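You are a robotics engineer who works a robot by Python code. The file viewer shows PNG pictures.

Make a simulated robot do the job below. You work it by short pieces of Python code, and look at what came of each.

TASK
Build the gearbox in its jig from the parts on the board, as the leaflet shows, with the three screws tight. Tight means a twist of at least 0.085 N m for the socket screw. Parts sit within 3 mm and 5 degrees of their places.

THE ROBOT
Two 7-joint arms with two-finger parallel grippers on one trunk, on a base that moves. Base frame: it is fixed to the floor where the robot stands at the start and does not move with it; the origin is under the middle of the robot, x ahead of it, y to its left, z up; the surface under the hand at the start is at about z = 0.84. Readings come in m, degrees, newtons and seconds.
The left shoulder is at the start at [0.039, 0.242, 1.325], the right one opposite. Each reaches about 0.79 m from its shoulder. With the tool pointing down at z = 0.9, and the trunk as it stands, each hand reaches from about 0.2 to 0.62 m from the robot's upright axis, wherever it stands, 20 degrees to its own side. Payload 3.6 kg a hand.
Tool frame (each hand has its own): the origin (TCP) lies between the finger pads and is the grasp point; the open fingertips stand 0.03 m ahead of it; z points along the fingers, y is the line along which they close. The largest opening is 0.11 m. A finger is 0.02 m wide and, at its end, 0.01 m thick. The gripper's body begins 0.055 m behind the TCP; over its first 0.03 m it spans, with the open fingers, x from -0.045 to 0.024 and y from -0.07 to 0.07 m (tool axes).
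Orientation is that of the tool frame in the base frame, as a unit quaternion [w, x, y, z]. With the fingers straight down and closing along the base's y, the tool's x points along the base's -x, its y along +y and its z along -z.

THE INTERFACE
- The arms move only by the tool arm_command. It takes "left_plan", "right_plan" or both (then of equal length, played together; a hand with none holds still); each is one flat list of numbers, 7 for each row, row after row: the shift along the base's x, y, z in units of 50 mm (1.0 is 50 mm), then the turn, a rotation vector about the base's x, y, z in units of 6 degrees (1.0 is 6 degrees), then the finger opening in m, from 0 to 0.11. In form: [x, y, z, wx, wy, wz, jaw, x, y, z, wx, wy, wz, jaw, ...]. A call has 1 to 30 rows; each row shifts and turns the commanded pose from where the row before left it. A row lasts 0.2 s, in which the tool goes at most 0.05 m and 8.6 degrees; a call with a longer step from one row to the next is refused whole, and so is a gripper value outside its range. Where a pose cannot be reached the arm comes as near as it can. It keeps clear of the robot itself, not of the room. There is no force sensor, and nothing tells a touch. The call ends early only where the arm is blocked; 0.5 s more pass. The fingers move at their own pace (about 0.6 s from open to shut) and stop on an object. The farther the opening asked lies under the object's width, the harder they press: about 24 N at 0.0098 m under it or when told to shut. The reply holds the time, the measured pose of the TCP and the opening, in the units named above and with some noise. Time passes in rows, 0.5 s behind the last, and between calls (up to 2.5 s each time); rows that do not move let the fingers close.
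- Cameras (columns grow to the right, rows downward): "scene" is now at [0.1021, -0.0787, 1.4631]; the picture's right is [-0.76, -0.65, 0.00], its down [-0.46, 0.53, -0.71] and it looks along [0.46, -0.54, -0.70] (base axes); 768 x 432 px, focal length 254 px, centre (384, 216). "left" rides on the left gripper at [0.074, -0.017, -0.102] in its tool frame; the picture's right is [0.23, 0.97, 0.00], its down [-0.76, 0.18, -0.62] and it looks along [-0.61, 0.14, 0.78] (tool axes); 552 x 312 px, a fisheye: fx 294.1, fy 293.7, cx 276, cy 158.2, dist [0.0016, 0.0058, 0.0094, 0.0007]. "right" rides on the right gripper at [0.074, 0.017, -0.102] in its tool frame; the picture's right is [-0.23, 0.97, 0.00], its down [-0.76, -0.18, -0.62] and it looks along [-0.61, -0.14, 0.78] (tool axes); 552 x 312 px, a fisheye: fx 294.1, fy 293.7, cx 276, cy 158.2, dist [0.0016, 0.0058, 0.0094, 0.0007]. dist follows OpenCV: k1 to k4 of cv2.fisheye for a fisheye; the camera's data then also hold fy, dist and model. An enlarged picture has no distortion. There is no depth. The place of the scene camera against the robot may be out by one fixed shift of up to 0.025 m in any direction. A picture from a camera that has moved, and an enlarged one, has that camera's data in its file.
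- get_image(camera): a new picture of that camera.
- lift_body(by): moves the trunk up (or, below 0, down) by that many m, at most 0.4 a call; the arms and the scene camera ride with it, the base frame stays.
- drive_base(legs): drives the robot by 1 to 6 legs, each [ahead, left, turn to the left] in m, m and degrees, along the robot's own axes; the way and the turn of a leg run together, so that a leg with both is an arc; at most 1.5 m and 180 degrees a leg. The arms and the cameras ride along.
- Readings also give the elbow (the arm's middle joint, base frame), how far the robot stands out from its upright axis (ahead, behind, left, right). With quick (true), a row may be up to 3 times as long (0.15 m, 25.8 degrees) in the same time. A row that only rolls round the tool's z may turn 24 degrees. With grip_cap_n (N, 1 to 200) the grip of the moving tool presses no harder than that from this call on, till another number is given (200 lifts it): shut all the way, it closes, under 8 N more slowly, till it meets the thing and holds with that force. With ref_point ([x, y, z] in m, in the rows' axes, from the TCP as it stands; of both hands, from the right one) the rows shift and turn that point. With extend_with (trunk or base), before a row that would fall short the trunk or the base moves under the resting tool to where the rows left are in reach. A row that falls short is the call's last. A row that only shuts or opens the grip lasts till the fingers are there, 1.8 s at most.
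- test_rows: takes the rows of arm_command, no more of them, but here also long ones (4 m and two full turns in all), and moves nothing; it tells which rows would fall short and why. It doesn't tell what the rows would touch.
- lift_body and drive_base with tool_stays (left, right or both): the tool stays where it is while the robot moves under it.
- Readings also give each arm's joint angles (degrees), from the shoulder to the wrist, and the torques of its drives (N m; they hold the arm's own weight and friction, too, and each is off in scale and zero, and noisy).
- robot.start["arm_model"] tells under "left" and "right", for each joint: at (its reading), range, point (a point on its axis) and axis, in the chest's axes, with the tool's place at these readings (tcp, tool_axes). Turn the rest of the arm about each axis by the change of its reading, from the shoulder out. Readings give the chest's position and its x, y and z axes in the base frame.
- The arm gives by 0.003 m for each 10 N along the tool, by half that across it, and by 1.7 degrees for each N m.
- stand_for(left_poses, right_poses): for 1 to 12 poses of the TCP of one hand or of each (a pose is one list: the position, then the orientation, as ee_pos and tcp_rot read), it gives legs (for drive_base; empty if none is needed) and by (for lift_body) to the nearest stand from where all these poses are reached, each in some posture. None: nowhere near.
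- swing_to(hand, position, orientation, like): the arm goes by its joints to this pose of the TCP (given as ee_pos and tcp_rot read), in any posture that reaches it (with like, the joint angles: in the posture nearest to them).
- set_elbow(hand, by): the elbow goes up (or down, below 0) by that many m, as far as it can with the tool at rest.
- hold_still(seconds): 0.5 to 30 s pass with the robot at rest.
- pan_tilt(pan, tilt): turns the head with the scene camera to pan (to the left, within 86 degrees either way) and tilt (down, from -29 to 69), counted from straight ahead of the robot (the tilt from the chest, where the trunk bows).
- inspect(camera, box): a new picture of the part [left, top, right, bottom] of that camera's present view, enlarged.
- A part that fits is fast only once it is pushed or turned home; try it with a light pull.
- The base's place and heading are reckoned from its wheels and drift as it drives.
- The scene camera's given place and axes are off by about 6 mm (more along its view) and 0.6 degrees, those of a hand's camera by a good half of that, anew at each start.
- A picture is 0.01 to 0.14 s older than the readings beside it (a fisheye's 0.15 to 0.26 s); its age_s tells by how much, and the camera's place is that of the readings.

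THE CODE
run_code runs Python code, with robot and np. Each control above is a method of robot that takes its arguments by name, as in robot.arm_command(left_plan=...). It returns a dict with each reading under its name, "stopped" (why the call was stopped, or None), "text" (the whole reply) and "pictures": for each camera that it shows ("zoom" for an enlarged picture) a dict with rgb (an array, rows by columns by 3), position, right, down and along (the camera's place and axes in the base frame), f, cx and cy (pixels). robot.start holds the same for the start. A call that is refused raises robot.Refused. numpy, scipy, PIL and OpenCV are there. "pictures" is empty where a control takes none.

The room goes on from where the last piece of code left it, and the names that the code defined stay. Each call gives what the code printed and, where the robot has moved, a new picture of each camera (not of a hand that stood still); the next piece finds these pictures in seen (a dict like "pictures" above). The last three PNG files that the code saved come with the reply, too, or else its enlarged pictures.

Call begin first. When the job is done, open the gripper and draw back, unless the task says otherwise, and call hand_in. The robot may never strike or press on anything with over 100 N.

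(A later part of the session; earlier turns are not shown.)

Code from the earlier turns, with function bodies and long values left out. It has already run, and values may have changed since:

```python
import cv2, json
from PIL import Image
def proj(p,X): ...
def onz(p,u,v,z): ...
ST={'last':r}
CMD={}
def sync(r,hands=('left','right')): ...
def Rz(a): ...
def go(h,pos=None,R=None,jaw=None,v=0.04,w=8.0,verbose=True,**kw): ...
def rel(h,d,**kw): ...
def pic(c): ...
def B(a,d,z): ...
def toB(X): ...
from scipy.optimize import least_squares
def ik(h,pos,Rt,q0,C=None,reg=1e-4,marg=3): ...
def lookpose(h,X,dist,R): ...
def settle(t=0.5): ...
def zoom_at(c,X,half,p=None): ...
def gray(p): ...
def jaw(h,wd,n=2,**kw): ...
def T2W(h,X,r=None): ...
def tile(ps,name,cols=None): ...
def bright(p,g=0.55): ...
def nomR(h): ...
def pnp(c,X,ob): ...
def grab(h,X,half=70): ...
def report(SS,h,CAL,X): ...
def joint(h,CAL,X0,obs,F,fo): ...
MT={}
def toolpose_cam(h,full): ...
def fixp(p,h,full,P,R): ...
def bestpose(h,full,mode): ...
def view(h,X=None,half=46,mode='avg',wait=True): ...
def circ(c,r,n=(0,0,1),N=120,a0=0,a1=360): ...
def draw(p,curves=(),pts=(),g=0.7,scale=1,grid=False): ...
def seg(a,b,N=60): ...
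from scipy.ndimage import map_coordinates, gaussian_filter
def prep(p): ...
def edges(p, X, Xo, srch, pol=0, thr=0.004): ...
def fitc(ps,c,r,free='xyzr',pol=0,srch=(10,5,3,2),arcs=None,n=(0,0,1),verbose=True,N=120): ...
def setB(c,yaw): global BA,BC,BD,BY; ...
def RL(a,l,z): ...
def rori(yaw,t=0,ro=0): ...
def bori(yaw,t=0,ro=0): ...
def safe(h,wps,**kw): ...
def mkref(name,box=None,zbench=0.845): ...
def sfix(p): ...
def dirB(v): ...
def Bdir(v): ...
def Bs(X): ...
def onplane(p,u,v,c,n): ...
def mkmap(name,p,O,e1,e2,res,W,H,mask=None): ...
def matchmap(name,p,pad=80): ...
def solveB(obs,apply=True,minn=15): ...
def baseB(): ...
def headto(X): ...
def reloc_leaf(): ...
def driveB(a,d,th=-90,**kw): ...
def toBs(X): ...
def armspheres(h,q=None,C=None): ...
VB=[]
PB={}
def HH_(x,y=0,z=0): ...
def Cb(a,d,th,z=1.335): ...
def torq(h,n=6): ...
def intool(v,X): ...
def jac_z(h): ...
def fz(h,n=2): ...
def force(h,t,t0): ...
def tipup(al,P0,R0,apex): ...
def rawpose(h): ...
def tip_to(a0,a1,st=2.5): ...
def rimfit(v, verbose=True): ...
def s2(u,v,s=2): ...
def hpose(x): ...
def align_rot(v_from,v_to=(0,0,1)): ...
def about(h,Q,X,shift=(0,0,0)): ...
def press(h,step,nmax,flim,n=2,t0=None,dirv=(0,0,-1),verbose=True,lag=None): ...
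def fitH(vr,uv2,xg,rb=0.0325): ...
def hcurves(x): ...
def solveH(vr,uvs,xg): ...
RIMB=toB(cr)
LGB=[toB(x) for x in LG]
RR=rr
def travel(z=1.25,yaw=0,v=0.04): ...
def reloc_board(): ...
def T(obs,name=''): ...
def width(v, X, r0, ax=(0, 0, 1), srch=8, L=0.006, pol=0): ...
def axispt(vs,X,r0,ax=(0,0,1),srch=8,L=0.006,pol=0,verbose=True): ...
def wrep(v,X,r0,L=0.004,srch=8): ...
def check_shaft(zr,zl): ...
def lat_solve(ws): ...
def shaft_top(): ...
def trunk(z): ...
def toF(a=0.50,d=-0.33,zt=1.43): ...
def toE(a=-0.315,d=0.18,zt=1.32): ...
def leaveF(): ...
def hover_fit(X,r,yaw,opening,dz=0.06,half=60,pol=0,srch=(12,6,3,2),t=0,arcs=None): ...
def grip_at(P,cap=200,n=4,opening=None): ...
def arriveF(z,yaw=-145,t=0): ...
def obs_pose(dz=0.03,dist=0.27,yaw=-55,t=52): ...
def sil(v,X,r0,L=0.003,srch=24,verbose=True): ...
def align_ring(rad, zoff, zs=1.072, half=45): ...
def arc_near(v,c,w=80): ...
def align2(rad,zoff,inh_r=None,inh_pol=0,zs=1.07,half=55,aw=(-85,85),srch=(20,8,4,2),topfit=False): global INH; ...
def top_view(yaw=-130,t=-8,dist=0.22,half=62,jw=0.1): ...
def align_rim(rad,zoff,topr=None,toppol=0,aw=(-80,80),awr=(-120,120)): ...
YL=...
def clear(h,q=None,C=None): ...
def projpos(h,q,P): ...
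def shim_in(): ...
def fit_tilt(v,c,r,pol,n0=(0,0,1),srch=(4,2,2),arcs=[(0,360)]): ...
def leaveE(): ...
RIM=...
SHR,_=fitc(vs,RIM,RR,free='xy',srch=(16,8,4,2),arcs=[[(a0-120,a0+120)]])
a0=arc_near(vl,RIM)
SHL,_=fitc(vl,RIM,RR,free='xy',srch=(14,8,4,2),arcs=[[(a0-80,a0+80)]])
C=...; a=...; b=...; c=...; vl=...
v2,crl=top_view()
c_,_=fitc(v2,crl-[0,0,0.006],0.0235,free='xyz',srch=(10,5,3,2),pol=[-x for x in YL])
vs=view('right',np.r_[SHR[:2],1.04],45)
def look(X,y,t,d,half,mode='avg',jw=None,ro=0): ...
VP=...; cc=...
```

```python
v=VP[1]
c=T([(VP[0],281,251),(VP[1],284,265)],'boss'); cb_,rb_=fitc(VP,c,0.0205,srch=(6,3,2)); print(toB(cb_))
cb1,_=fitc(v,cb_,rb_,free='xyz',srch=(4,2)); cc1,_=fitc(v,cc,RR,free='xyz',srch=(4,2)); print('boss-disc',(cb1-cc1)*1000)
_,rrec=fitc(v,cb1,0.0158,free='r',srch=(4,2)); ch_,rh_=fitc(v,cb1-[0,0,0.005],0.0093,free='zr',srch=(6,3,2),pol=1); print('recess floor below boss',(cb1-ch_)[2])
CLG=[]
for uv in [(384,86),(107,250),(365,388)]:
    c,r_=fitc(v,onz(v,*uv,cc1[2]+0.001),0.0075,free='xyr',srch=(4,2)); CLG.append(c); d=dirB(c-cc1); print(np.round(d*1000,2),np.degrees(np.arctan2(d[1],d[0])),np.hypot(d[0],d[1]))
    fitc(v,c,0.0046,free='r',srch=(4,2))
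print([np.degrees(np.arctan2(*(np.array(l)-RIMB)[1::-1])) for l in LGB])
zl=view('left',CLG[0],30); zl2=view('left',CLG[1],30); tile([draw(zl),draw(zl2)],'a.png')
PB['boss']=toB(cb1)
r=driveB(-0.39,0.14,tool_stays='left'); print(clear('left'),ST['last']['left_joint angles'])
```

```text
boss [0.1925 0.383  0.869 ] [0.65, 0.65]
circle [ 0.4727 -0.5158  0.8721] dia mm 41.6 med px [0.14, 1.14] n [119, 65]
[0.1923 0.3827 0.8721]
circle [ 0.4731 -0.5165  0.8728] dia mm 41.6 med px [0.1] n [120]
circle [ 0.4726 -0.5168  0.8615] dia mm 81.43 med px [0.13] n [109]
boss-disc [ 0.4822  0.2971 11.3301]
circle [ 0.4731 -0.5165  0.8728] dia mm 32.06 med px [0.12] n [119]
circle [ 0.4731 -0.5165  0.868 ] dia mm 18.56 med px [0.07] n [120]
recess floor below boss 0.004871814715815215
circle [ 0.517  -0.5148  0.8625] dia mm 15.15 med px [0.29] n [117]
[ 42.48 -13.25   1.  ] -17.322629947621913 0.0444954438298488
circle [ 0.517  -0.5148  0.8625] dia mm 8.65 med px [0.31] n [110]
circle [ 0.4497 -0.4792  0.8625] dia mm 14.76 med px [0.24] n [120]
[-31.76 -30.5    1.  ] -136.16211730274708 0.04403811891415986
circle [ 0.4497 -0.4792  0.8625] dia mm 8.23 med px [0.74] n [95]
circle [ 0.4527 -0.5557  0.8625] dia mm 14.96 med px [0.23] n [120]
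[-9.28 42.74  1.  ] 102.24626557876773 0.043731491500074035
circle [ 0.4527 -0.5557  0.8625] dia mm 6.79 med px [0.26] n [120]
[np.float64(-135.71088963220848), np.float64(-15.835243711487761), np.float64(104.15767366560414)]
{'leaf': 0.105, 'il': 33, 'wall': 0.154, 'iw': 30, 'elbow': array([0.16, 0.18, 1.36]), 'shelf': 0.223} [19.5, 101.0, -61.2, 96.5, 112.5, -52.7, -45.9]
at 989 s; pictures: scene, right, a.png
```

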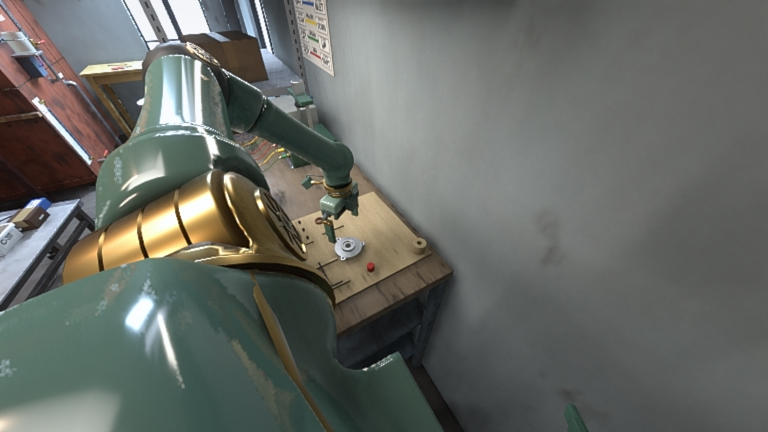

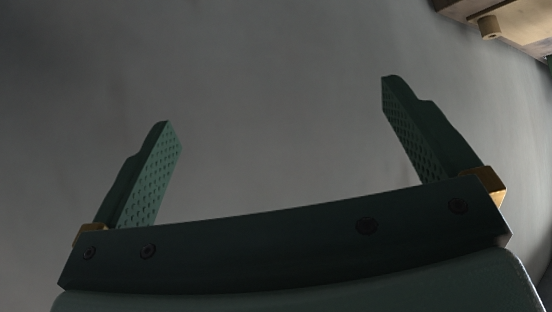

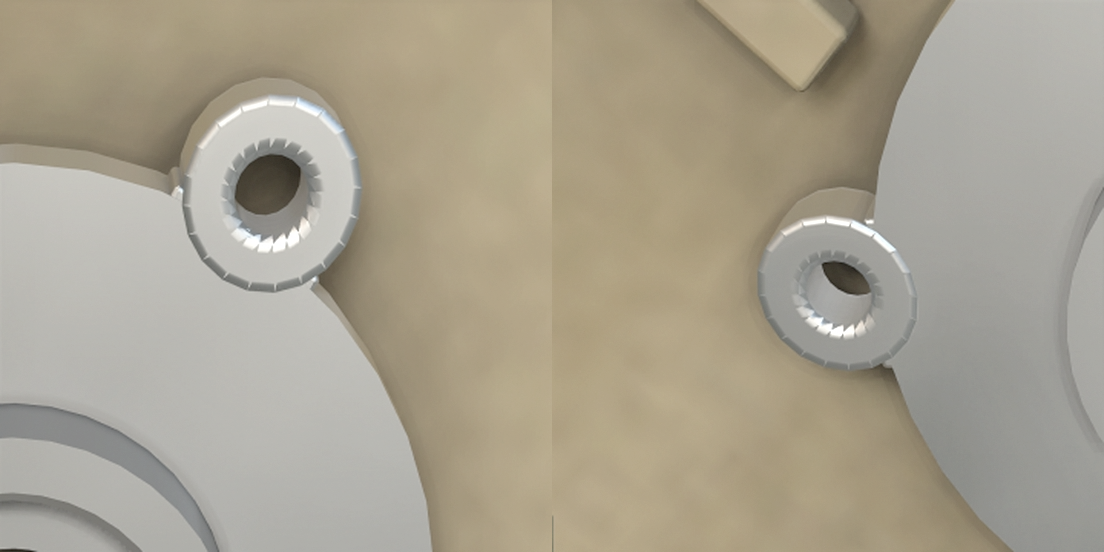

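```python
RB=0.0208
c,c2,v=hover_fit(B(*PB['boss']),RB,-143.7,0.06,dz=0.065,half=100)
print(np.round(toB(c2),4),ST['last']['left_joint angles'])
grip_at(np.r_[c2[:2],(c2[2]+0.872)/2+0.0218],cap=200)
rel('left',[0,0,0.05],v=0.012)
v2=view('left',T2W('left',[0,0,0.026]),125,mode='cmd')
ch,_=fitc(v2,T2W('left',[0,0,0.0215]),0.01603,free='xyz'); INH=intool(v2,ch); print('in tool',INH)
tile([draw(v,[circ(c2,RB)]),draw(v2,[circ(ch,0.01603)])],'b.png')
def toF(a=0.50,d=-0.33,zt=1.43):
    b=baseB(); ok=True
    if b[0]<-0.33: ok=driveB(-0.315,b[1])
    ok=ok and driveB(-0.315,0.0) and driveB(-0.28,-0.158) and driveB(-0.10,-0.46) and driveB(a-0.05,-0.44)
    if not ok: print('drive stopped',baseB()); return False
    trunk(zt)
    r=robot.pan_tilt(pan=-15,tilt=40); ST['last']=r; settle(); reloc_leaf()
    ok=driveB(a,d); r=robot.pan_tilt(pan=0,tilt=45); ST['last']=r; settle(); reloc_leaf(); sync(ST['last']); return ok
if abs(ST['last']['left_grip_width']-0.042)<0.004 and leaveE() and toF():
    obs_pose(0.04); arriveF(1.089+0.006+0.0225+INH[2]); RIM=B(*RIMB)
    vs=view('right',RIM+[0,0,0.04],65); vl=view('left',RIM+[0,0,0.05],125,mode='cmd')
    tile([draw(vs,[circ(RIM,RR)]),draw(vl,[circ(RIM,RR)])],'a.png')
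```

```text
circle [ 0.4731 -0.5151  0.8728] dia mm 41.6 med px [0.09] n [120]
shift [-0.4 -1.4  0. ] free-z [ 0.  -0.   0.1] {'leaf': 0.11, 'il': 15, 'wall': 0.153, 'iw': 30, 'elbow': array([0.16, 0.19, 1.34]), 'shelf': 0.234}
[0.1925 0.3819 0.8729] [18.0, 97.3, -61.3, 95.9, 107.3, -50.6, -41.3]
left t=992.2 pos=[ 0.472  -0.5149  0.8954] err_mm=[-1.1  0.2  1.1] rot_err=[ 0.23  0.04 -0.05] grip=0.0594 q=[16.5, 91.2, -62.4, 90.6, 103.7, -47.7, -42.2] stop=None
grip 0.0414
left t=994.8 pos=[ 0.4724 -0.5148  0.944 ] err_mm=[-0.7  0.3 -0.3] rot_err=[ 0.34  0.06 -0.05] grip=0.0414 q=[17.5, 98.8, -61.0, 97.2, 108.2, -50.4, -41.5] stop=None
circle [ 0.4699 -0.5173  0.9155] dia mm 32.06 med px [0.28] n [112]
in tool [-0.0038  0.001   0.0288]
reloc n 455 shift mm [-7.9 -1.7] yaw -0.49 med px 0.39
base in bench [  0.4614  -0.4374 -89.3944]
reloc n 388 shift mm [ 3.8 -2.7] yaw -0.01 med px 0.14
base in bench [  0.497   -0.3254 -90.284 ]
left t=1030.2 pos=[ 0.8702 -0.3786  1.1471] err_mm=[2.6 0.2 0.8] rot_err=[-0.13  0.09  0.13] grip=0.0414 q=[70.1, 14.6, -77.0, 80.4, 106.8, -114.6, 46.0] stop=None
at 1031 s; pictures: scene, right, left, b.png, a.png
```

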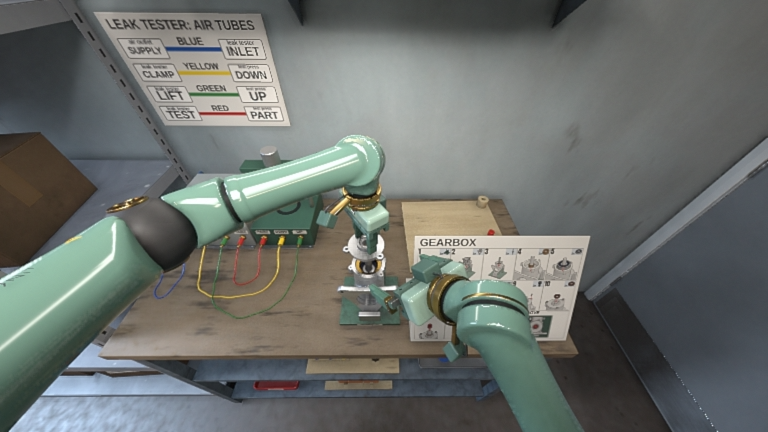

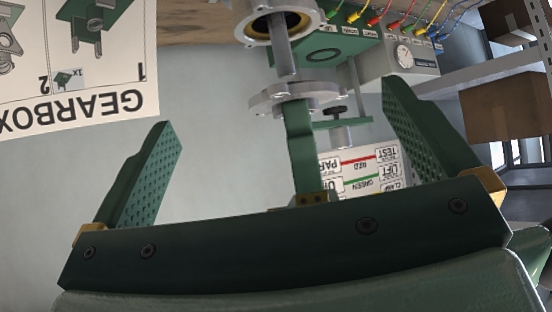

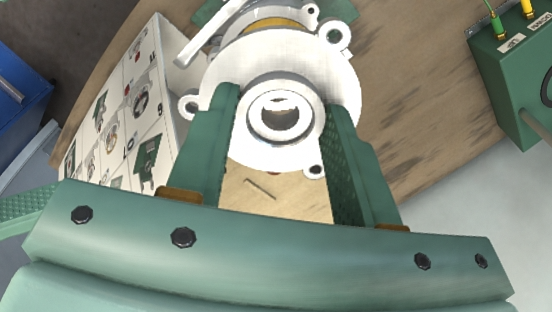

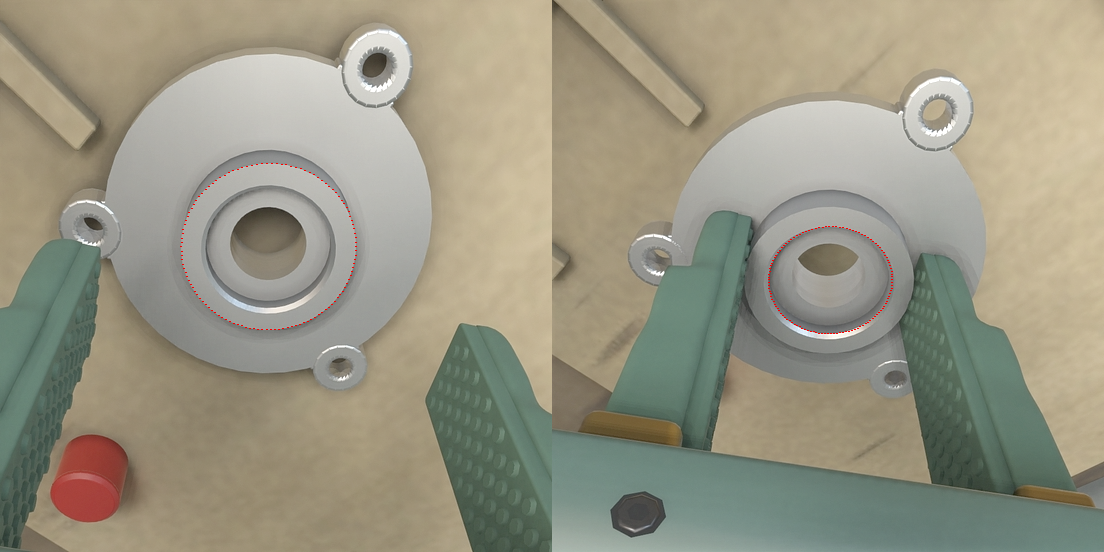

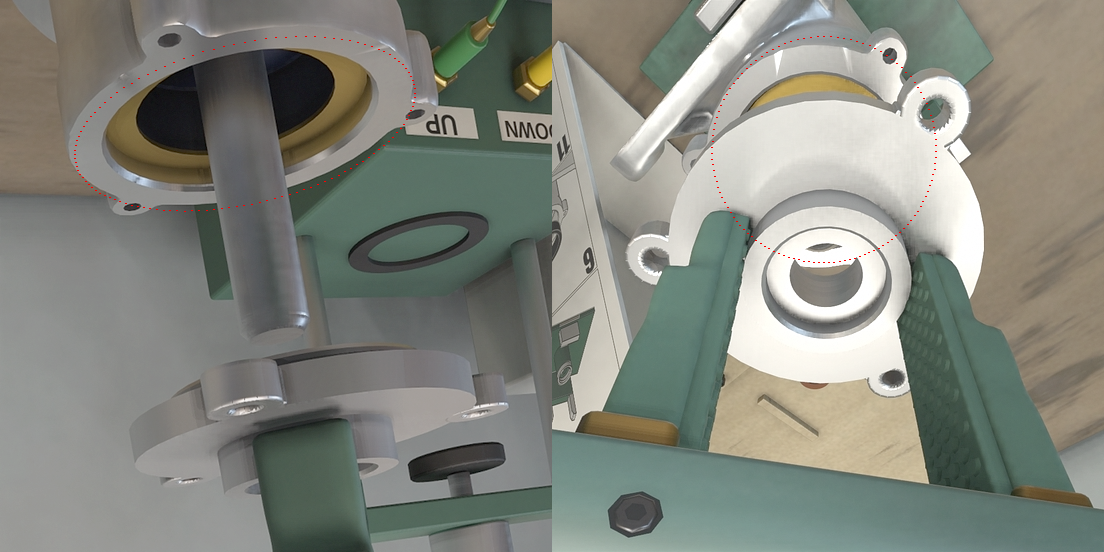

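```python
g_=v2['P']+v2['R']@np.array([0,0,0.0322]); cd,_=fitc(v2,g_,RR,free='xyz',srch=(8,4,2)); print(intool(v2,cd))
cb2,_=fitc(v2,cd+[0,0,0.0105],RB,free='xyz',srch=(4,2)); print(intool(v2,cb2))
INH=intool(v2,cd); LGT=[]
for uv in [(386,114),(103,258),(343,379)]:
    c,r_=fitc(v2,onz(v2,*uv,cd[2]+0.001),0.0075,free='xy',srch=(4,2),verbose=False); LGT.append(intool(v2,c)); print(np.round(LGT[-1]*1000,2))
def align_cover(half=65):
    vs=view('right',np.r_[SHR[:2],(CMD['left'][0][2]-0.035+1.04)/2],half); vl=view('left',np.r_[SHL[:2],1.07],125,mode='cmd',wait=False)
    C=CMD['left'][0]+CMD['left'][1].apply(INH)
    a0=arc_near(vs,SHR); a,_=fitc(vs,np.r_[SHR[:2],RIMB[2]],RR,free='xy',srch=(16,8,4,2),arcs=[[(a0-110,a0+110)]],verbose=False)
    a0=arc_near(vl,SHL); c,_=fitc(vl,np.r_[SHL[:2],RIMB[2]],RR,free='xy',srch=(8,4,2),arcs=[[(a0-70,a0+20)]])
    s1,b=sil(vs,np.r_[(a+C-c)[:2],C[2]-0.003],RR,L=0.0015,srch=14)
    d=c-vl['position']; s2_=np.cross(d,[0,0,1]); s2_/=np.linalg.norm(s2_)
    off=lat_solve([(s1,(b-a)@s1),(s2_,(C-c)@s2_)]); print('part - rim',np.round(dirB(off)*1000,2),'left only',np.round(dirB(C-c)[:2]*1000,2))
    SHR[:]=a; SHL[:]=c
    return off,vs,vl,a,b,c,C
SHR=RIM.copy(); SHL=RIM.copy()
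off,vs,vl,a,b,c,C=align_cover()
hl=onz(vl,*proj(vl,c+Bdir(LGB[1]-RIMB))[0],RIMB[2])
tile([draw(vs,[circ(a,RR),circ(b,RR)]),draw(vl,[circ(c,RR),circ(C,RR),circ(hl,0.0024)]+[circ(CMD['left'][0]+CMD['left'][1].apply(l),0.0075) for l in LGT])],'a.png')
```

```text
circle [ 0.4719 -0.5155  0.9113] dia mm 81.43 med px [0.14] n [94]
[-0.0012  0.      0.033 ]
circle [ 0.4723 -0.5152  0.9222] dia mm 41.6 med px [0.12] n [118]
[-0.0007 -0.0001  0.0221]
[40.95 14.1  31.96]
[ -8.86 -43.62  31.96]
[-34.21  28.79  31.96]
circle [ 0.8647 -0.3786  1.0397] dia mm 81.43 med px [0.47] n [22]
  sil z 1.11 off 1.59 dia 81.92
part - rim [0.76 1.46 0.  ] left only [1.85 0.21]
at 1032 s; pictures: scene, a.png
```

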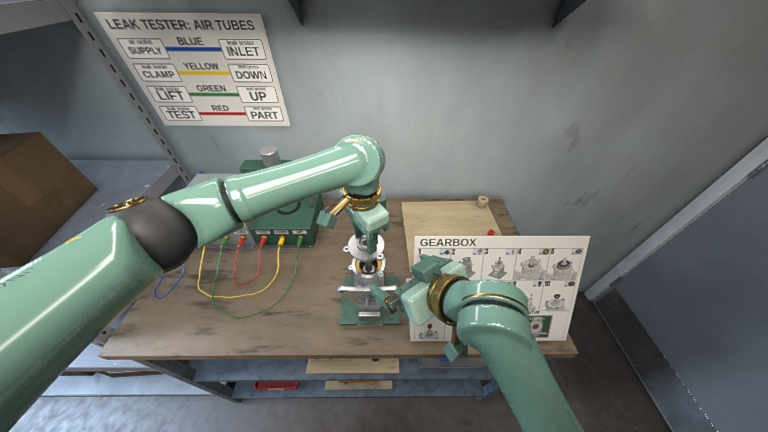

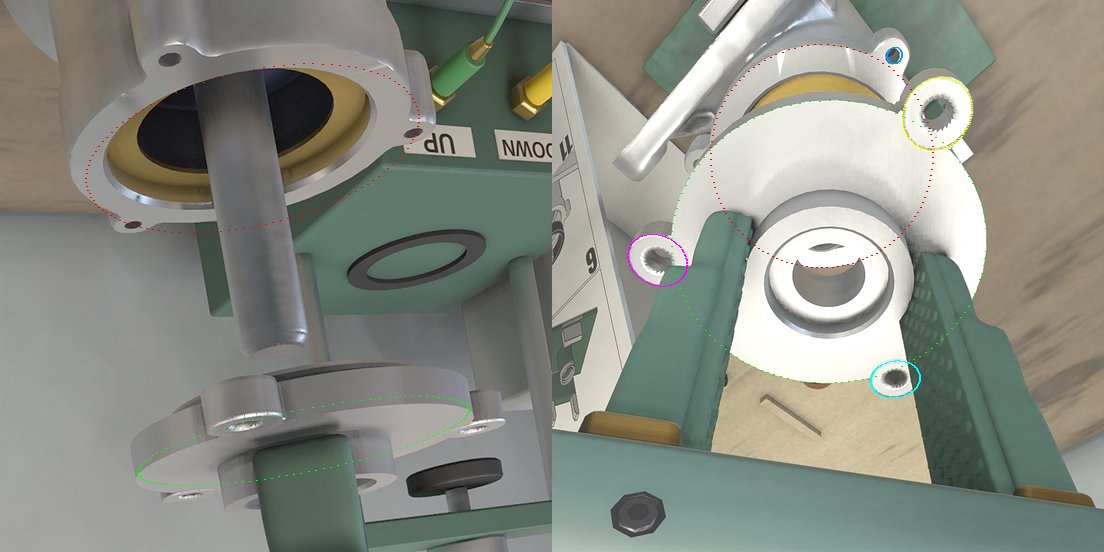

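```python
LGO=np.array([[-31.55,-30.78,0],[42.76,-12.13,0],[-10.75,42.6,0]])*1e-3; LGO-=LGO.mean(0)
def darkblob(v,uv,rad):
    g=gaussian_filter(gray(v).astype(float),1.0); u0,v0=uv; yy,xx=np.mgrid[:g.shape[0],:g.shape[1]]
    for rr_ in (rad,rad*0.75):
        m=(xx-u0)**2+(yy-v0)**2<rr_**2; lo=np.percentile(g[m],3); hi=np.percentile(g[m],70); w=m&(g<(lo+hi)/2)
        n_,lab=cv2.connectedComponents(w.astype(np.uint8)); best=max(range(1,n_),key=lambda i:(lab==i).sum()/(1+((xx[lab==i].mean()-u0)**2+(yy[lab==i].mean()-v0)**2)/25)); u0,v0=xx[lab==best].mean(),yy[lab==best].mean()
    return np.array([u0,v0])
def lugpose(v,uvs,idx,c0,z=None):
    f=lambda x:(proj(v,np.array([x[:3]+Rz(x[3]).apply(Bdir(LGO[i])) for i in idx]))-np.array(uvs)).ravel()
    s=least_squares(f,np.r_[c0,0],x_scale=[1e-3]*3+[1]); print('lugpose',np.round(toB(s.x[:3]),4),'yaw',round(s.x[3],2),np.round(s.fun,2)); return s.x
uvs=[darkblob(vs,uv,18) for uv in [(170,60),(413,133),(133,225)]]
xr_=lugpose(vs,uvs,[0,1,2],np.r_[SHR[:2],RIMB[2]]); SHR=xr_[:3].copy(); RZR=xr_[2]
def align_cover(half=65):
    vs=view('right',np.r_[SHR[:2],(CMD['left'][0][2]-0.035+RZR)/2],half); vl=view('left',np.r_[SHL[:2],1.07],125,mode='cmd',wait=False)
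    C=CMD['left'][0]+CMD['left'][1].apply(INH)
    a=SHR.copy()
    uv=darkblob(vl,proj(vl,SHL+Bdir(LGO[1]))[0],13); h=onz(vl,*uv,RIMB[2])
    a0=arc_near(vl,SHL); c,_=fitc(vl,h-Bdir(LGO[1]),RR,free='xy',srch=(4,2),arcs=[[(a0-70,a0+20)]],verbose=False); print('rim-by-lug',np.round(dirB(h-Bdir(LGO[1])-c)*1000,2))
    s1,b=sil(vs,np.r_[(a+C-c)[:2],C[2]-0.003+RZR-RIMB[2]],RR,L=0.0015,srch=14)
    d=c-vl['position']; s2_=np.cross(d,[0,0,1]); s2_/=np.linalg.norm(s2_)
    off=lat_solve([(s1,(b-a)@s1),(s2_,(C-c)@s2_)]); print('part - rim',np.round(dirB(off)*1000,2),'left only',np.round(dirB(C-c)[:2]*1000,2))
    SHL[:]=c
    return off,vs,vl,a,b,c,C
off,vs,vl,a,b,c,C=align_cover()
def lugang(): 
    L_=np.array([CMD['left'][1].apply(l-INH) for l in LGT]); an=np.degrees(np.arctan2(L_[:,1],L_[:,0])); hg=np.array([np.degrees(np.arctan2(*Bdir(LGO[i])[1::-1])) for i in (1,0,2)])
    return (an-hg+180)%360-180
print('cover lugs minus housing lugs, deg',lugang())
tile([draw(vs,[circ(a,RR),circ(b,RR)]),draw(vl,[circ(c,RR),circ(C,RR)])],'a.png')
```

```text
lugpose [0.5412 0.1486 1.039 ] yaw -0.05 [-0.02  0.35  0.27  0.03 -0.26 -0.5 ]
rim-by-lug [-0.1  -0.16  0.  ]
  sil z 1.11 off -0.63 dia 81.89
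part - rim [ 2.52 -0.1   0.  ] left only [2.08 0.39]
cover lugs minus housing lugs, deg [ 0.7987 -1.0246  0.4176]
at 1032 s; pictures: scene, a.png
```

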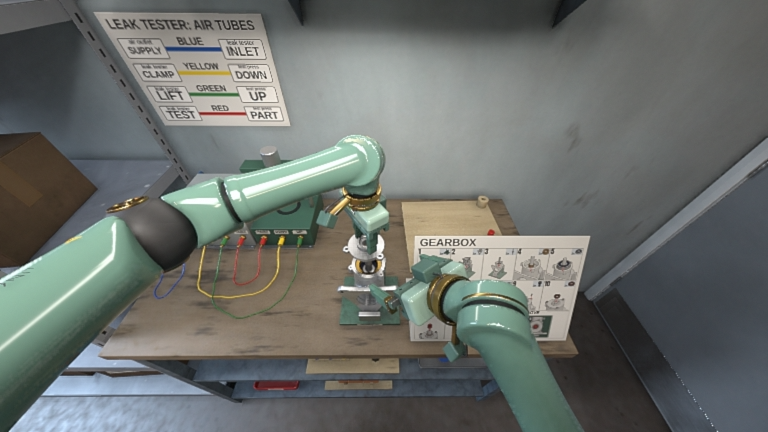

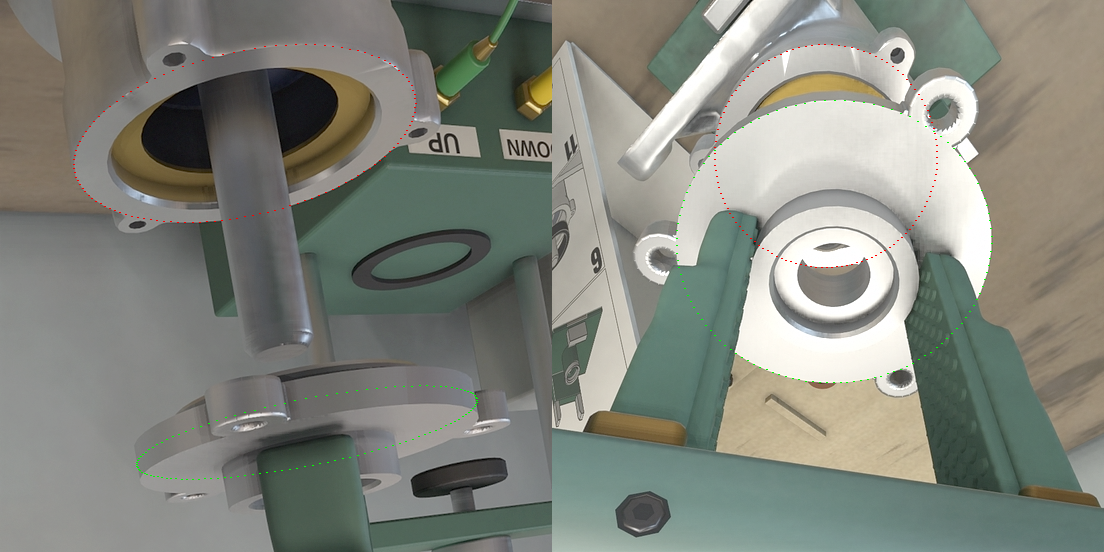

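```python
rel('left',-off+[0,0,0.002],verbose=False); rel('left',[0,0,-0.008],v=0.003,verbose=False)
off,vs,vl,a,b,c,C=align_cover()
rel('left',-off+[0,0,-0.002],verbose=False)
hit=press('left',0.005,5,6)
if not hit: hit=press('left',(CMD['left'][0][2]-1.089)/3,3,6)
vs=view('right',np.r_[SHR[:2],1.048],55); vl=view('left',np.r_[SHL[:2],1.05],125,mode='cmd',wait=False)
C=CMD['left'][0]+CMD['left'][1].apply(INH)
tile([draw(vs,[circ(SHR,RR)]),draw(vl,[circ(SHL,RR),circ(C,RR)])],'a.png')
```

```text
rim-by-lug [-0.1  -0.15  0.  ]
  sil z 1.104 off -0.56 dia 81.88
part - rim [-0.21  0.8   0.  ] left only [-0.59  1.25]
1.1333 err [ 1.6  1.5 -0.7] F [-0.3 -0.3 -0.2]
1.1283 err [ 1.5  0.8 -0.5] F [-0.5  0.9 -1. ]
1.1233 err [ 1.4  1.6 -0.3] F [-0.9  1.  -0.1]
1.1183 err [ 1.5  1.4 -1.1] F [-1.6  1.5 -1.7]
1.1133 err [ 0.9  2.  -0.3] F [-1.2  1.1 -2.1]
1.1052 err [ 0.5  0.6 -1.2] F [-0.4  2.  -0.6]
1.0971 err [ 2.   0.8 -0.4] F [-0.4  2.1 -0.5]
1.089 err [ 0.4  1.7 -0.7] F [-0.6  0.9  0.1]
at 1051 s; pictures: scene, left, a.png
```

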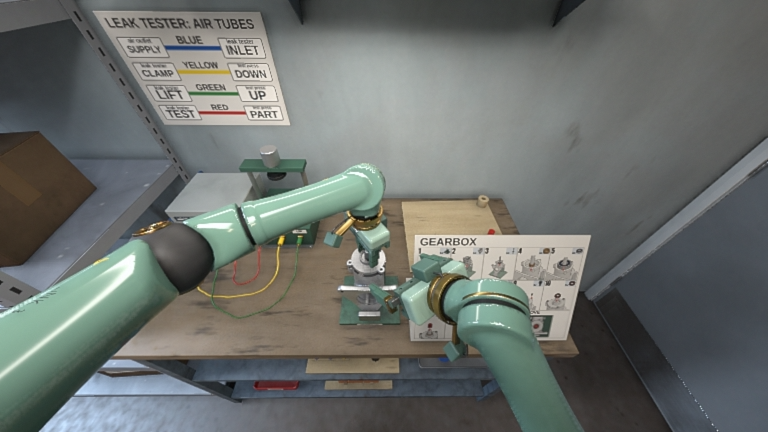

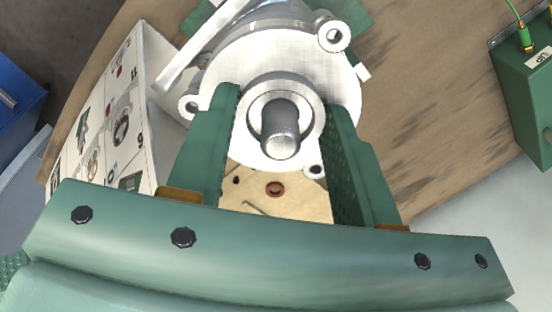

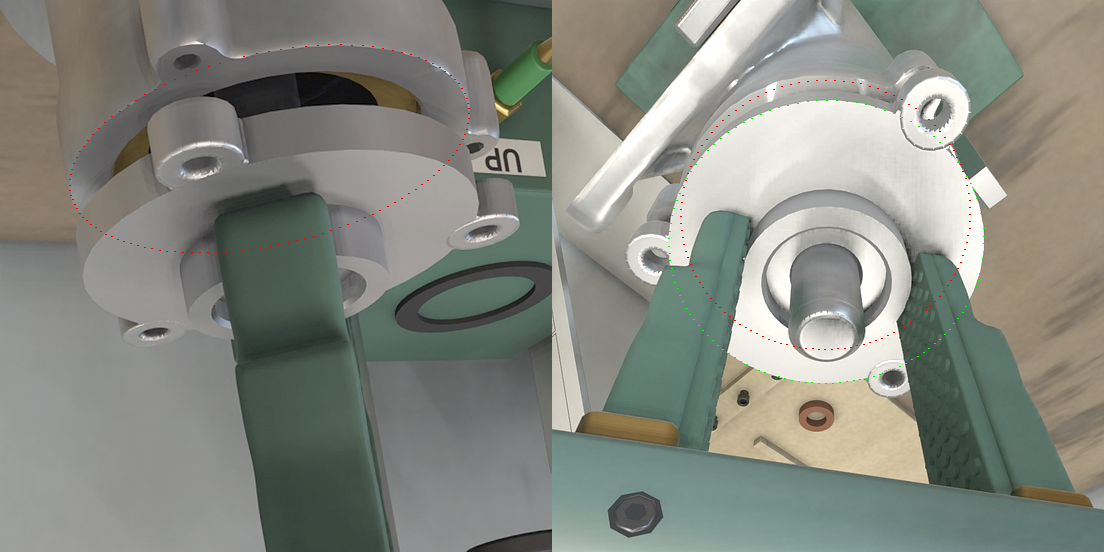

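```python
cz=[]
for i,uv in zip((0,1,2),[(200,165),(485,232),(155,332)]):
    g_=onz(vs,*uv,1.0565); c_,_=fitc(vs,g_,0.0042,free='xy',srch=(4,2),verbose=False); cz.append(proj(vs,c_)[0])
xc=lugpose(vs,cz,[0,1,2],np.r_[SHR[:2],1.056])
print('cover - housing',dirB(xc[:3]-xr_[:3])*1000,xc[3]-xr_[3])
s1,b=sil(vs,np.r_[SHR[:2],1.052],RR,L=0.0015,srch=8)
s2_,c2=sil(vl,np.r_[C[:2],1.075],0.00843,L=0.004,srch=8)
off=lat_solve([(s1,(b-SHR)@s1),(s2_,(C-c2)@s2_)]); print(dirB(off)*1000)
Q=Rz(-(xc[3]-xr_[3])*0.5)
P,R=about('left',Q,C,-off*0.7); go('left',P+[0,0,-0.001],R,verbose=False)
hit=press('left',0.002,9,12)
vs=view('right',np.r_[SHR[:2],1.045],55); tile([draw(vs,[circ(SHR,RR)])],'a.png')
```

```text
lugpose [0.5404 0.1486 1.0574] yaw -0.42 [-0.21  0.25  0.39  0.65 -0.14 -1.04]
cover - housing [-0.7659 -0.0076 18.3496] -0.3796498063295818
  sil z 1.052 off 0.6 dia 81.18
  sil z 1.075 off 0.26 dia 17.14
[-0.2584  0.7153  0.    ]
1.086 err [ 2.1  1.4 -1.4] F [ 0.3 -1.5  0.3]
1.084 err [1.  0.5 0.9] F [-1.1  0.3 -0.4]
1.082 err [ 0.9  1.1 -0.3] F [-1.8  0.7 -1.1]
1.08 err [ 1.6  0.8 -0.2] F [ 0.5 -2.6 -0. ]
1.078 err [1.3 0.7 1.5] F [-1.6  1.4  0.9]
1.076 err [1.3 0.7 3.5] F [ 0.5 -1.7  7.4]
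1.074 err [1.3 0.7 5.5] F [ 0.4  0.1 10.5]
1.072 err [1.2 0.6 7.3] F [ 0.5 -0.2 14.1]
at 1066 s; pictures: scene, left, a.png
```

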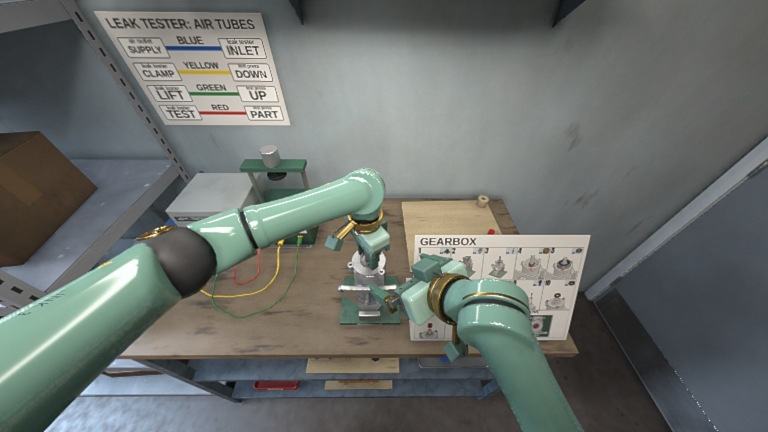

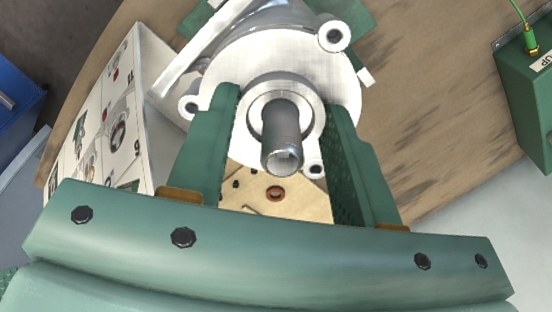

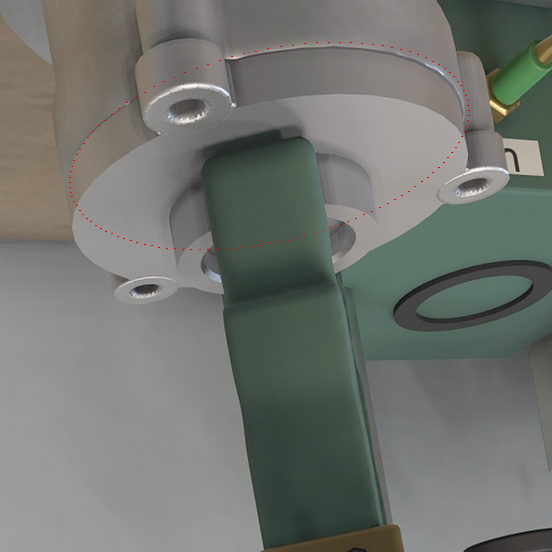

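```python
rel('left',[0,0,0.006],verbose=False); jaw('left',0.06,3); rel('left',[0,0,0.06],v=0.015)
def lookdown(X,h=0.2,yaw=-120,half=16,t=-16):
    R=bori(yaw,t); P=np.array(X)+[0,0,h]-R.apply(MT['left'])
    if not safe('left',[(P,R)],verbose=False,jaw=0.11): return None
    return view('left',X,half,mode='cmd')
HV=[lookdown(np.r_[(SHL+Bdir(LGO[i]))[:2],1.048]) for i in range(3)]
tile([draw(v,pts=[np.r_[v['position'][:2],1.04]],g=0.8) for v in HV],'a.png')
```

```text
left t=1068.5 pos=[ 0.8679 -0.3776  1.1375] err_mm=[ 2.  -0.5 -0.5] rot_err=[-0.13  0.09 -0.06] grip=0.0597 q=[69.1, 14.2, -76.5, 80.2, 105.6, -114.7, 46.0] stop=None
NOT IN REACH left hand would fall short: row 1 (row 1: the arm is stretched; short by 0.037 m and 0.0 degrees; the last pose is in reach with the trunk moved by -0.2 m; with extend_with the robot looks for a place from which the rows are in reach)
Traceback (most recent call last):
  File "code122", line 8, in <module>
    tile([draw(v,pts=[np.r_[v['position'][:2],1.04]],g=0.8) for v in HV],'a.png')
                            ~^^^^^^^^^^^^
TypeError: 'NoneType' object is not subscriptable
at 1071 s; pictures: scene, left, 1751_zoom.png, 1756_zoom.png
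```

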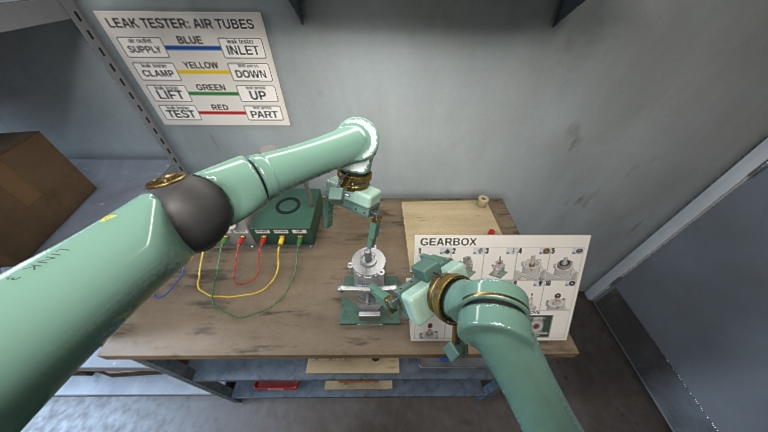

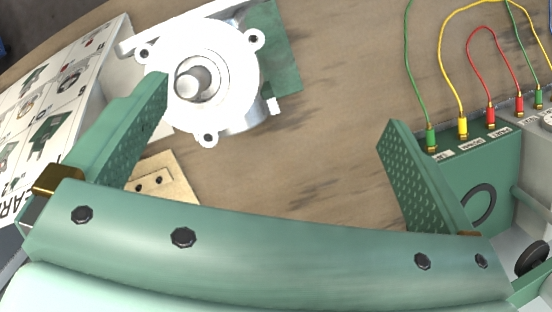

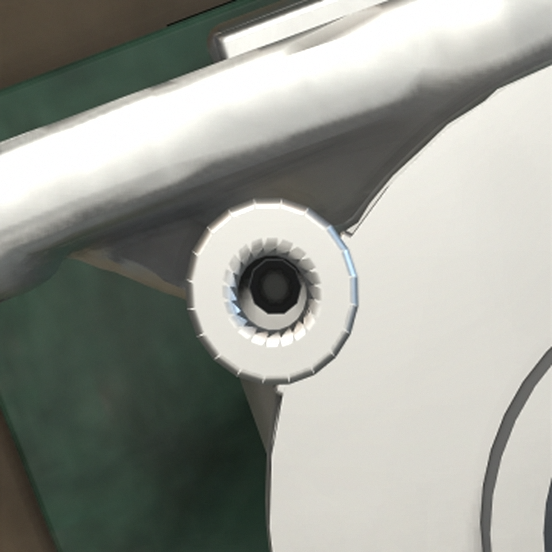

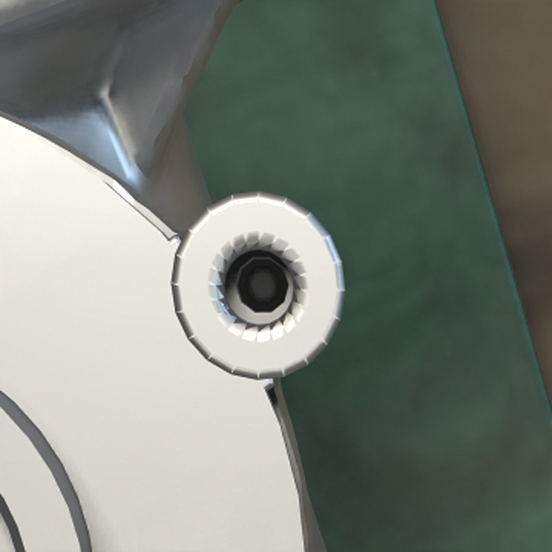

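```python
print(len(VB), [type(v) for v in VB])
Image.fromarray(bright(VB[1],0.7)).save('a.png'); Image.fromarray(bright(VB[5],0.7)).save('b.png')
print(robot.start['text'][:3000])
```

```text
6 [<class 'dict'>, <class 'dict'>, <class 'dict'>, <class 'dict'>, <class 'dict'>, <class 'dict'>]
time: 0.0
left_ee_pos: [0.4107, -0.0079, 1.2543]
left_tcp_rot: [0.0, 0.0, 1.0, 0.0]
left_grip_width: 0.1098
left_joint angles: [115.6, 10.5, -96.0, 90.6, 146.2, -107.0, 112.6]
left_joint torques: [15.65, 1.49, 6.87, -1.51, 0.1, 0.09, 0.11]
left_elbow: [0.3275, 0.2699, 1.4448]
right_ee_pos: [0.3301, -0.374, 1.2592]
right_tcp_rot: [0.0, 0.0, 1.0, -0.001]
right_grip_width: 0.11
right_joint angles: [86.8, 78.5, -57.8, 122.0, 163.7, -148.0, 106.0]
right_joint torques: [8.47, 1.41, 5.82, -1.16, 0.02, 0.1, -0.02]
right_elbow: [0.1279, -0.5405, 1.3324]
trunk travel left (down, up): [-0.44, 0.323]
robot x, y, heading: [0.0017, -0.0019, -0.1]
stands out: [0.468, 0.276, 0.328, 0.613]
chest position: [0.0192, -0.0005, 1.3266]
chest axes: [[0.9986, 0.0, -0.052], [0.0, 1.0, 0.0002], [0.052, -0.0002, 0.9986]]
head pan, tilt: [-49.3, 44.8]
at 1071 s; pictures: a.png, b.png
```

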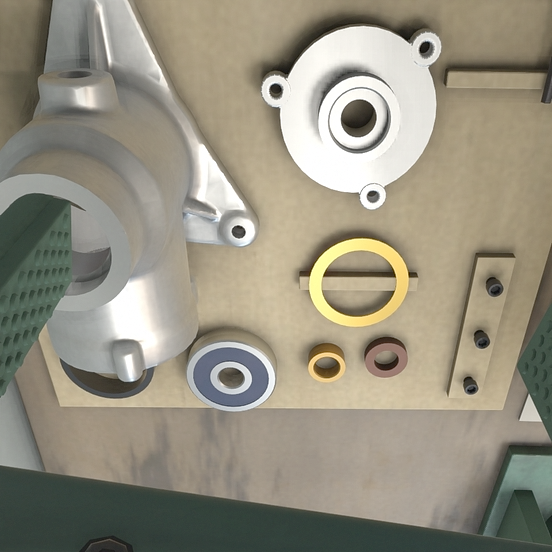

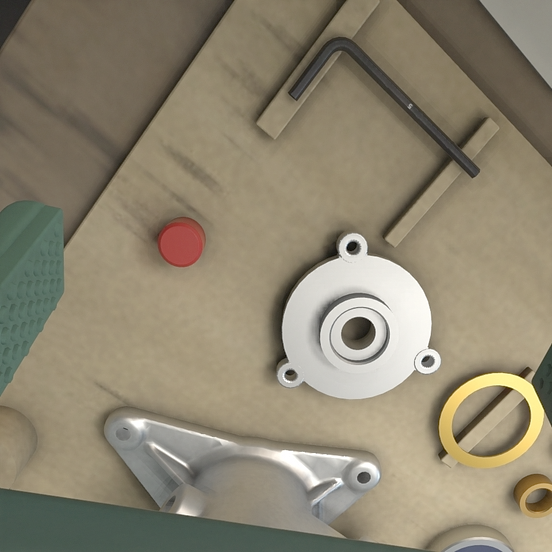

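```python
headto(B(0.22,0.11,0.97)); settle()
p=sfix(pic('scene')); 
z=sfix(zoom_at('scene',B(0.22,0.11,0.97),120,p)); print(z['rgb'].shape)
Image.fromarray(cv2.resize(z['rgb'],None,fx=1.6,fy=1.6,interpolation=cv2.INTER_CUBIC)).save('a.png')
```

```text
(432, 768, 3)
at 1073 s; pictures: scene, a.png
```

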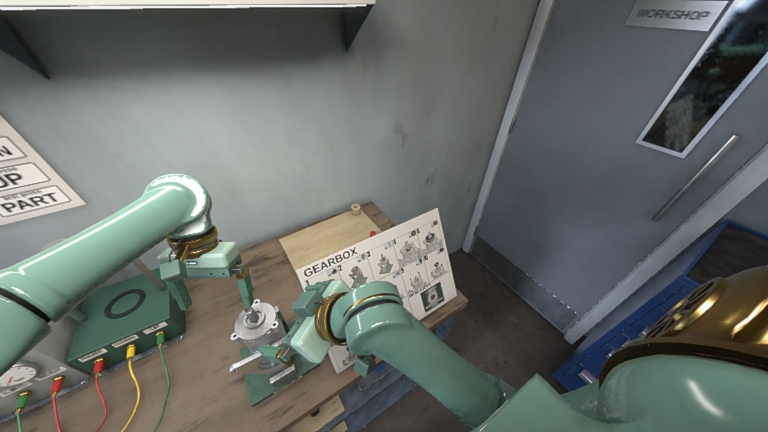

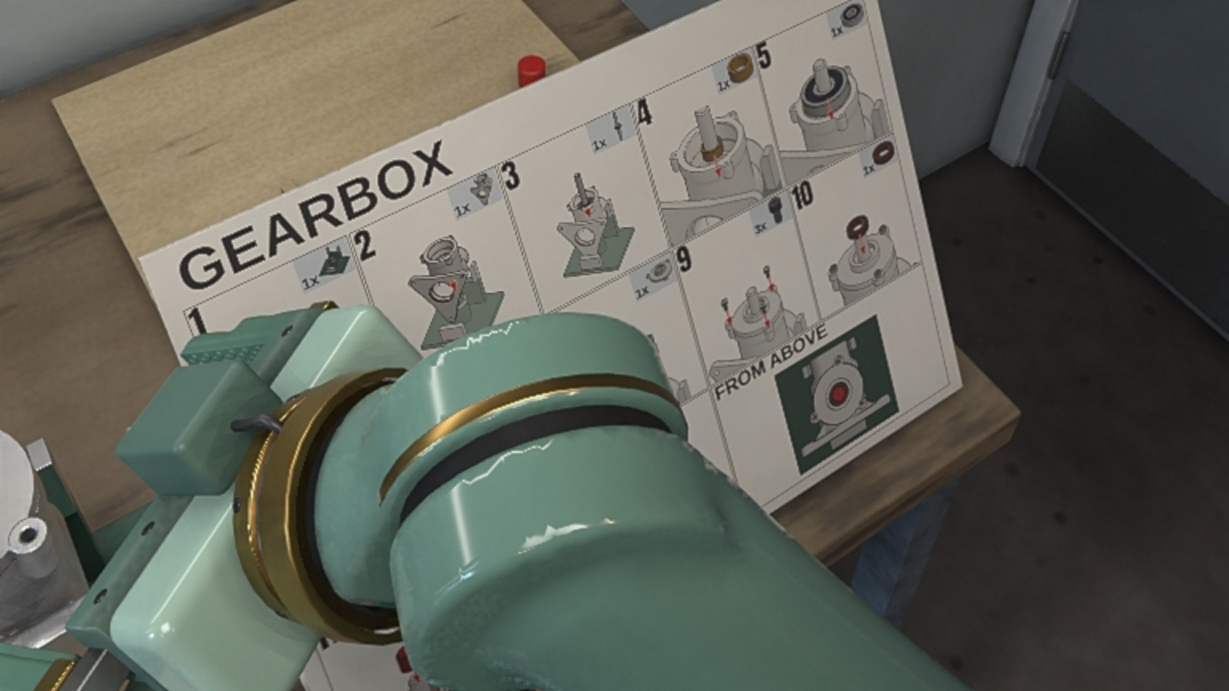

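```python
ok=leaveF() and toE(); print(ok, baseB())
if ok:
    v=reloc_board(); Image.fromarray(bright(v,0.7)).save('a.png'); print(ST['last']['left_joint angles'],clear('left'))
```

```text
reloc n 577 shift mm [4.6 1.3] yaw 0.49 med px 0.71
base in bench [ -0.1094  -0.4733 -91.2775]
True [ -0.318    0.1847 -90.0775]
reloc n 16 shift mm [1.  0.7] yaw -0.51 med px 1.09
[20.5, 113.0, -43.6, 107.9, 132.7, -90.3, 28.0] {'leaf': 0.175, 'il': 0, 'wall': 0.091, 'iw': 20, 'elbow': array([0.22, 0.21, 1.43]), 'shelf': 0.146}
at 1100 s; pictures: scene, right, left, a.png
```

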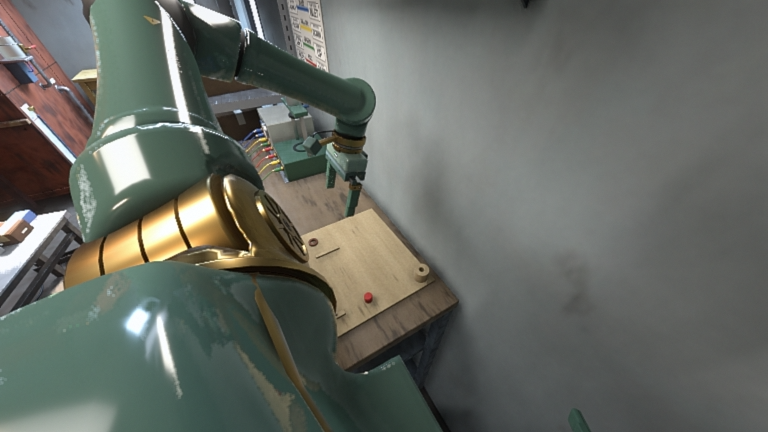

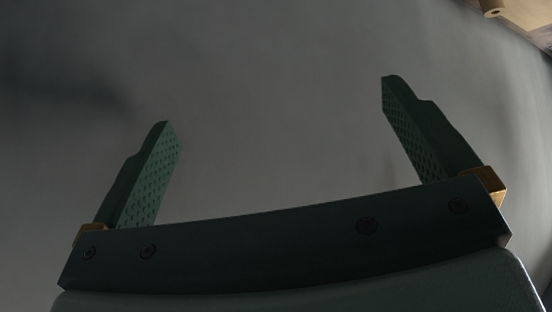

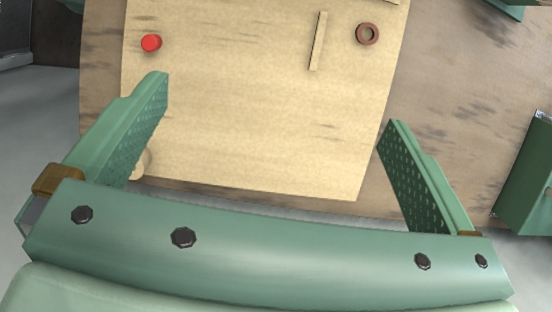

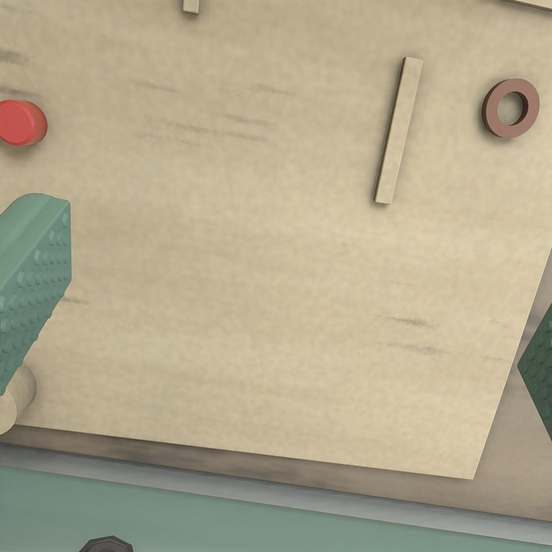

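```python
XS=B(0.315,0.28,0.87)
for y,t,d in [(-90,-15,0.34),(0,-10,0.30),(0,0,0.22),(-180,0,0.22),(-180,-10,0.3)]:
    w_=lookpose('left',XS,d,bori(y,t)); q,e=ik('left',w_[0],w_[1],ST['last']['left_joint angles']); print(y,t,d,np.round(toB(w_[0]),3),np.round(q),e,clear('left',q))
v1=look(XS,-90,-15,0.34,60)
tile([bright(v1,0.7),bright(v1['full'],0.7)],'a.png')
```

```text
-90 -15 0.34 [0.317 0.284 1.099] [ 33. 127. -76. 105. 130. -72.  -4.] 1.2161781143867913e-05 {'leaf': 0.079, 'il': 35, 'wall': 0.228, 'iw': 20, 'elbow': array([0.19, 0.15, 1.47]), 'shelf': 0.176}
0 -10 0.3 [0.307 0.276 1.06 ] [ 27. 126. -87. 101. 154. -52.  51.] 8.093093121590514e-06 {'leaf': 0.018, 'il': 30, 'wall': 0.252, 'iw': 31, 'elbow': array([0.19, 0.16, 1.47]), 'shelf': 0.172}
0 0 0.22 [0.303 0.272 0.981] [ 11. 118. -85. 105. 140. -21.  51.] 8.50691398892775e-06 {'leaf': 0.019, 'il': 30, 'wall': 0.256, 'iw': 31, 'elbow': array([0.21, 0.21, 1.44]), 'shelf': 0.144}
-180 0 0.22 [0.327 0.288 0.981] [  42.  115.  -98.   99.  122.  -40. -110.] 1.4333521836669968e-05 {'leaf': 0.032, 'il': 31, 'wall': 0.24, 'iw': 30, 'elbow': array([0.22, 0.15, 1.4 ]), 'shelf': 0.21}
-180 -10 0.3 [0.323 0.284 1.06 ] [ 44. 129. -90. 113. 105. -46. -91.] 9.018037058832315e-06 {'leaf': 0.024, 'il': 31, 'wall': 0.244, 'iw': 30, 'elbow': array([0.18, 0.11, 1.45]), 'shelf': 0.209}
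[0.317 0.284 1.099] [36.7, 126.6, -77.1, 105.8, 129.4, -74.8, -2.1] {'leaf': 0.078, 'il': 35, 'wall': 0.23, 'iw': 20, 'elbow': array([0.19, 0.14, 1.46]), 'shelf': 0.183}
at 1102 s; pictures: scene, left, a.png
```

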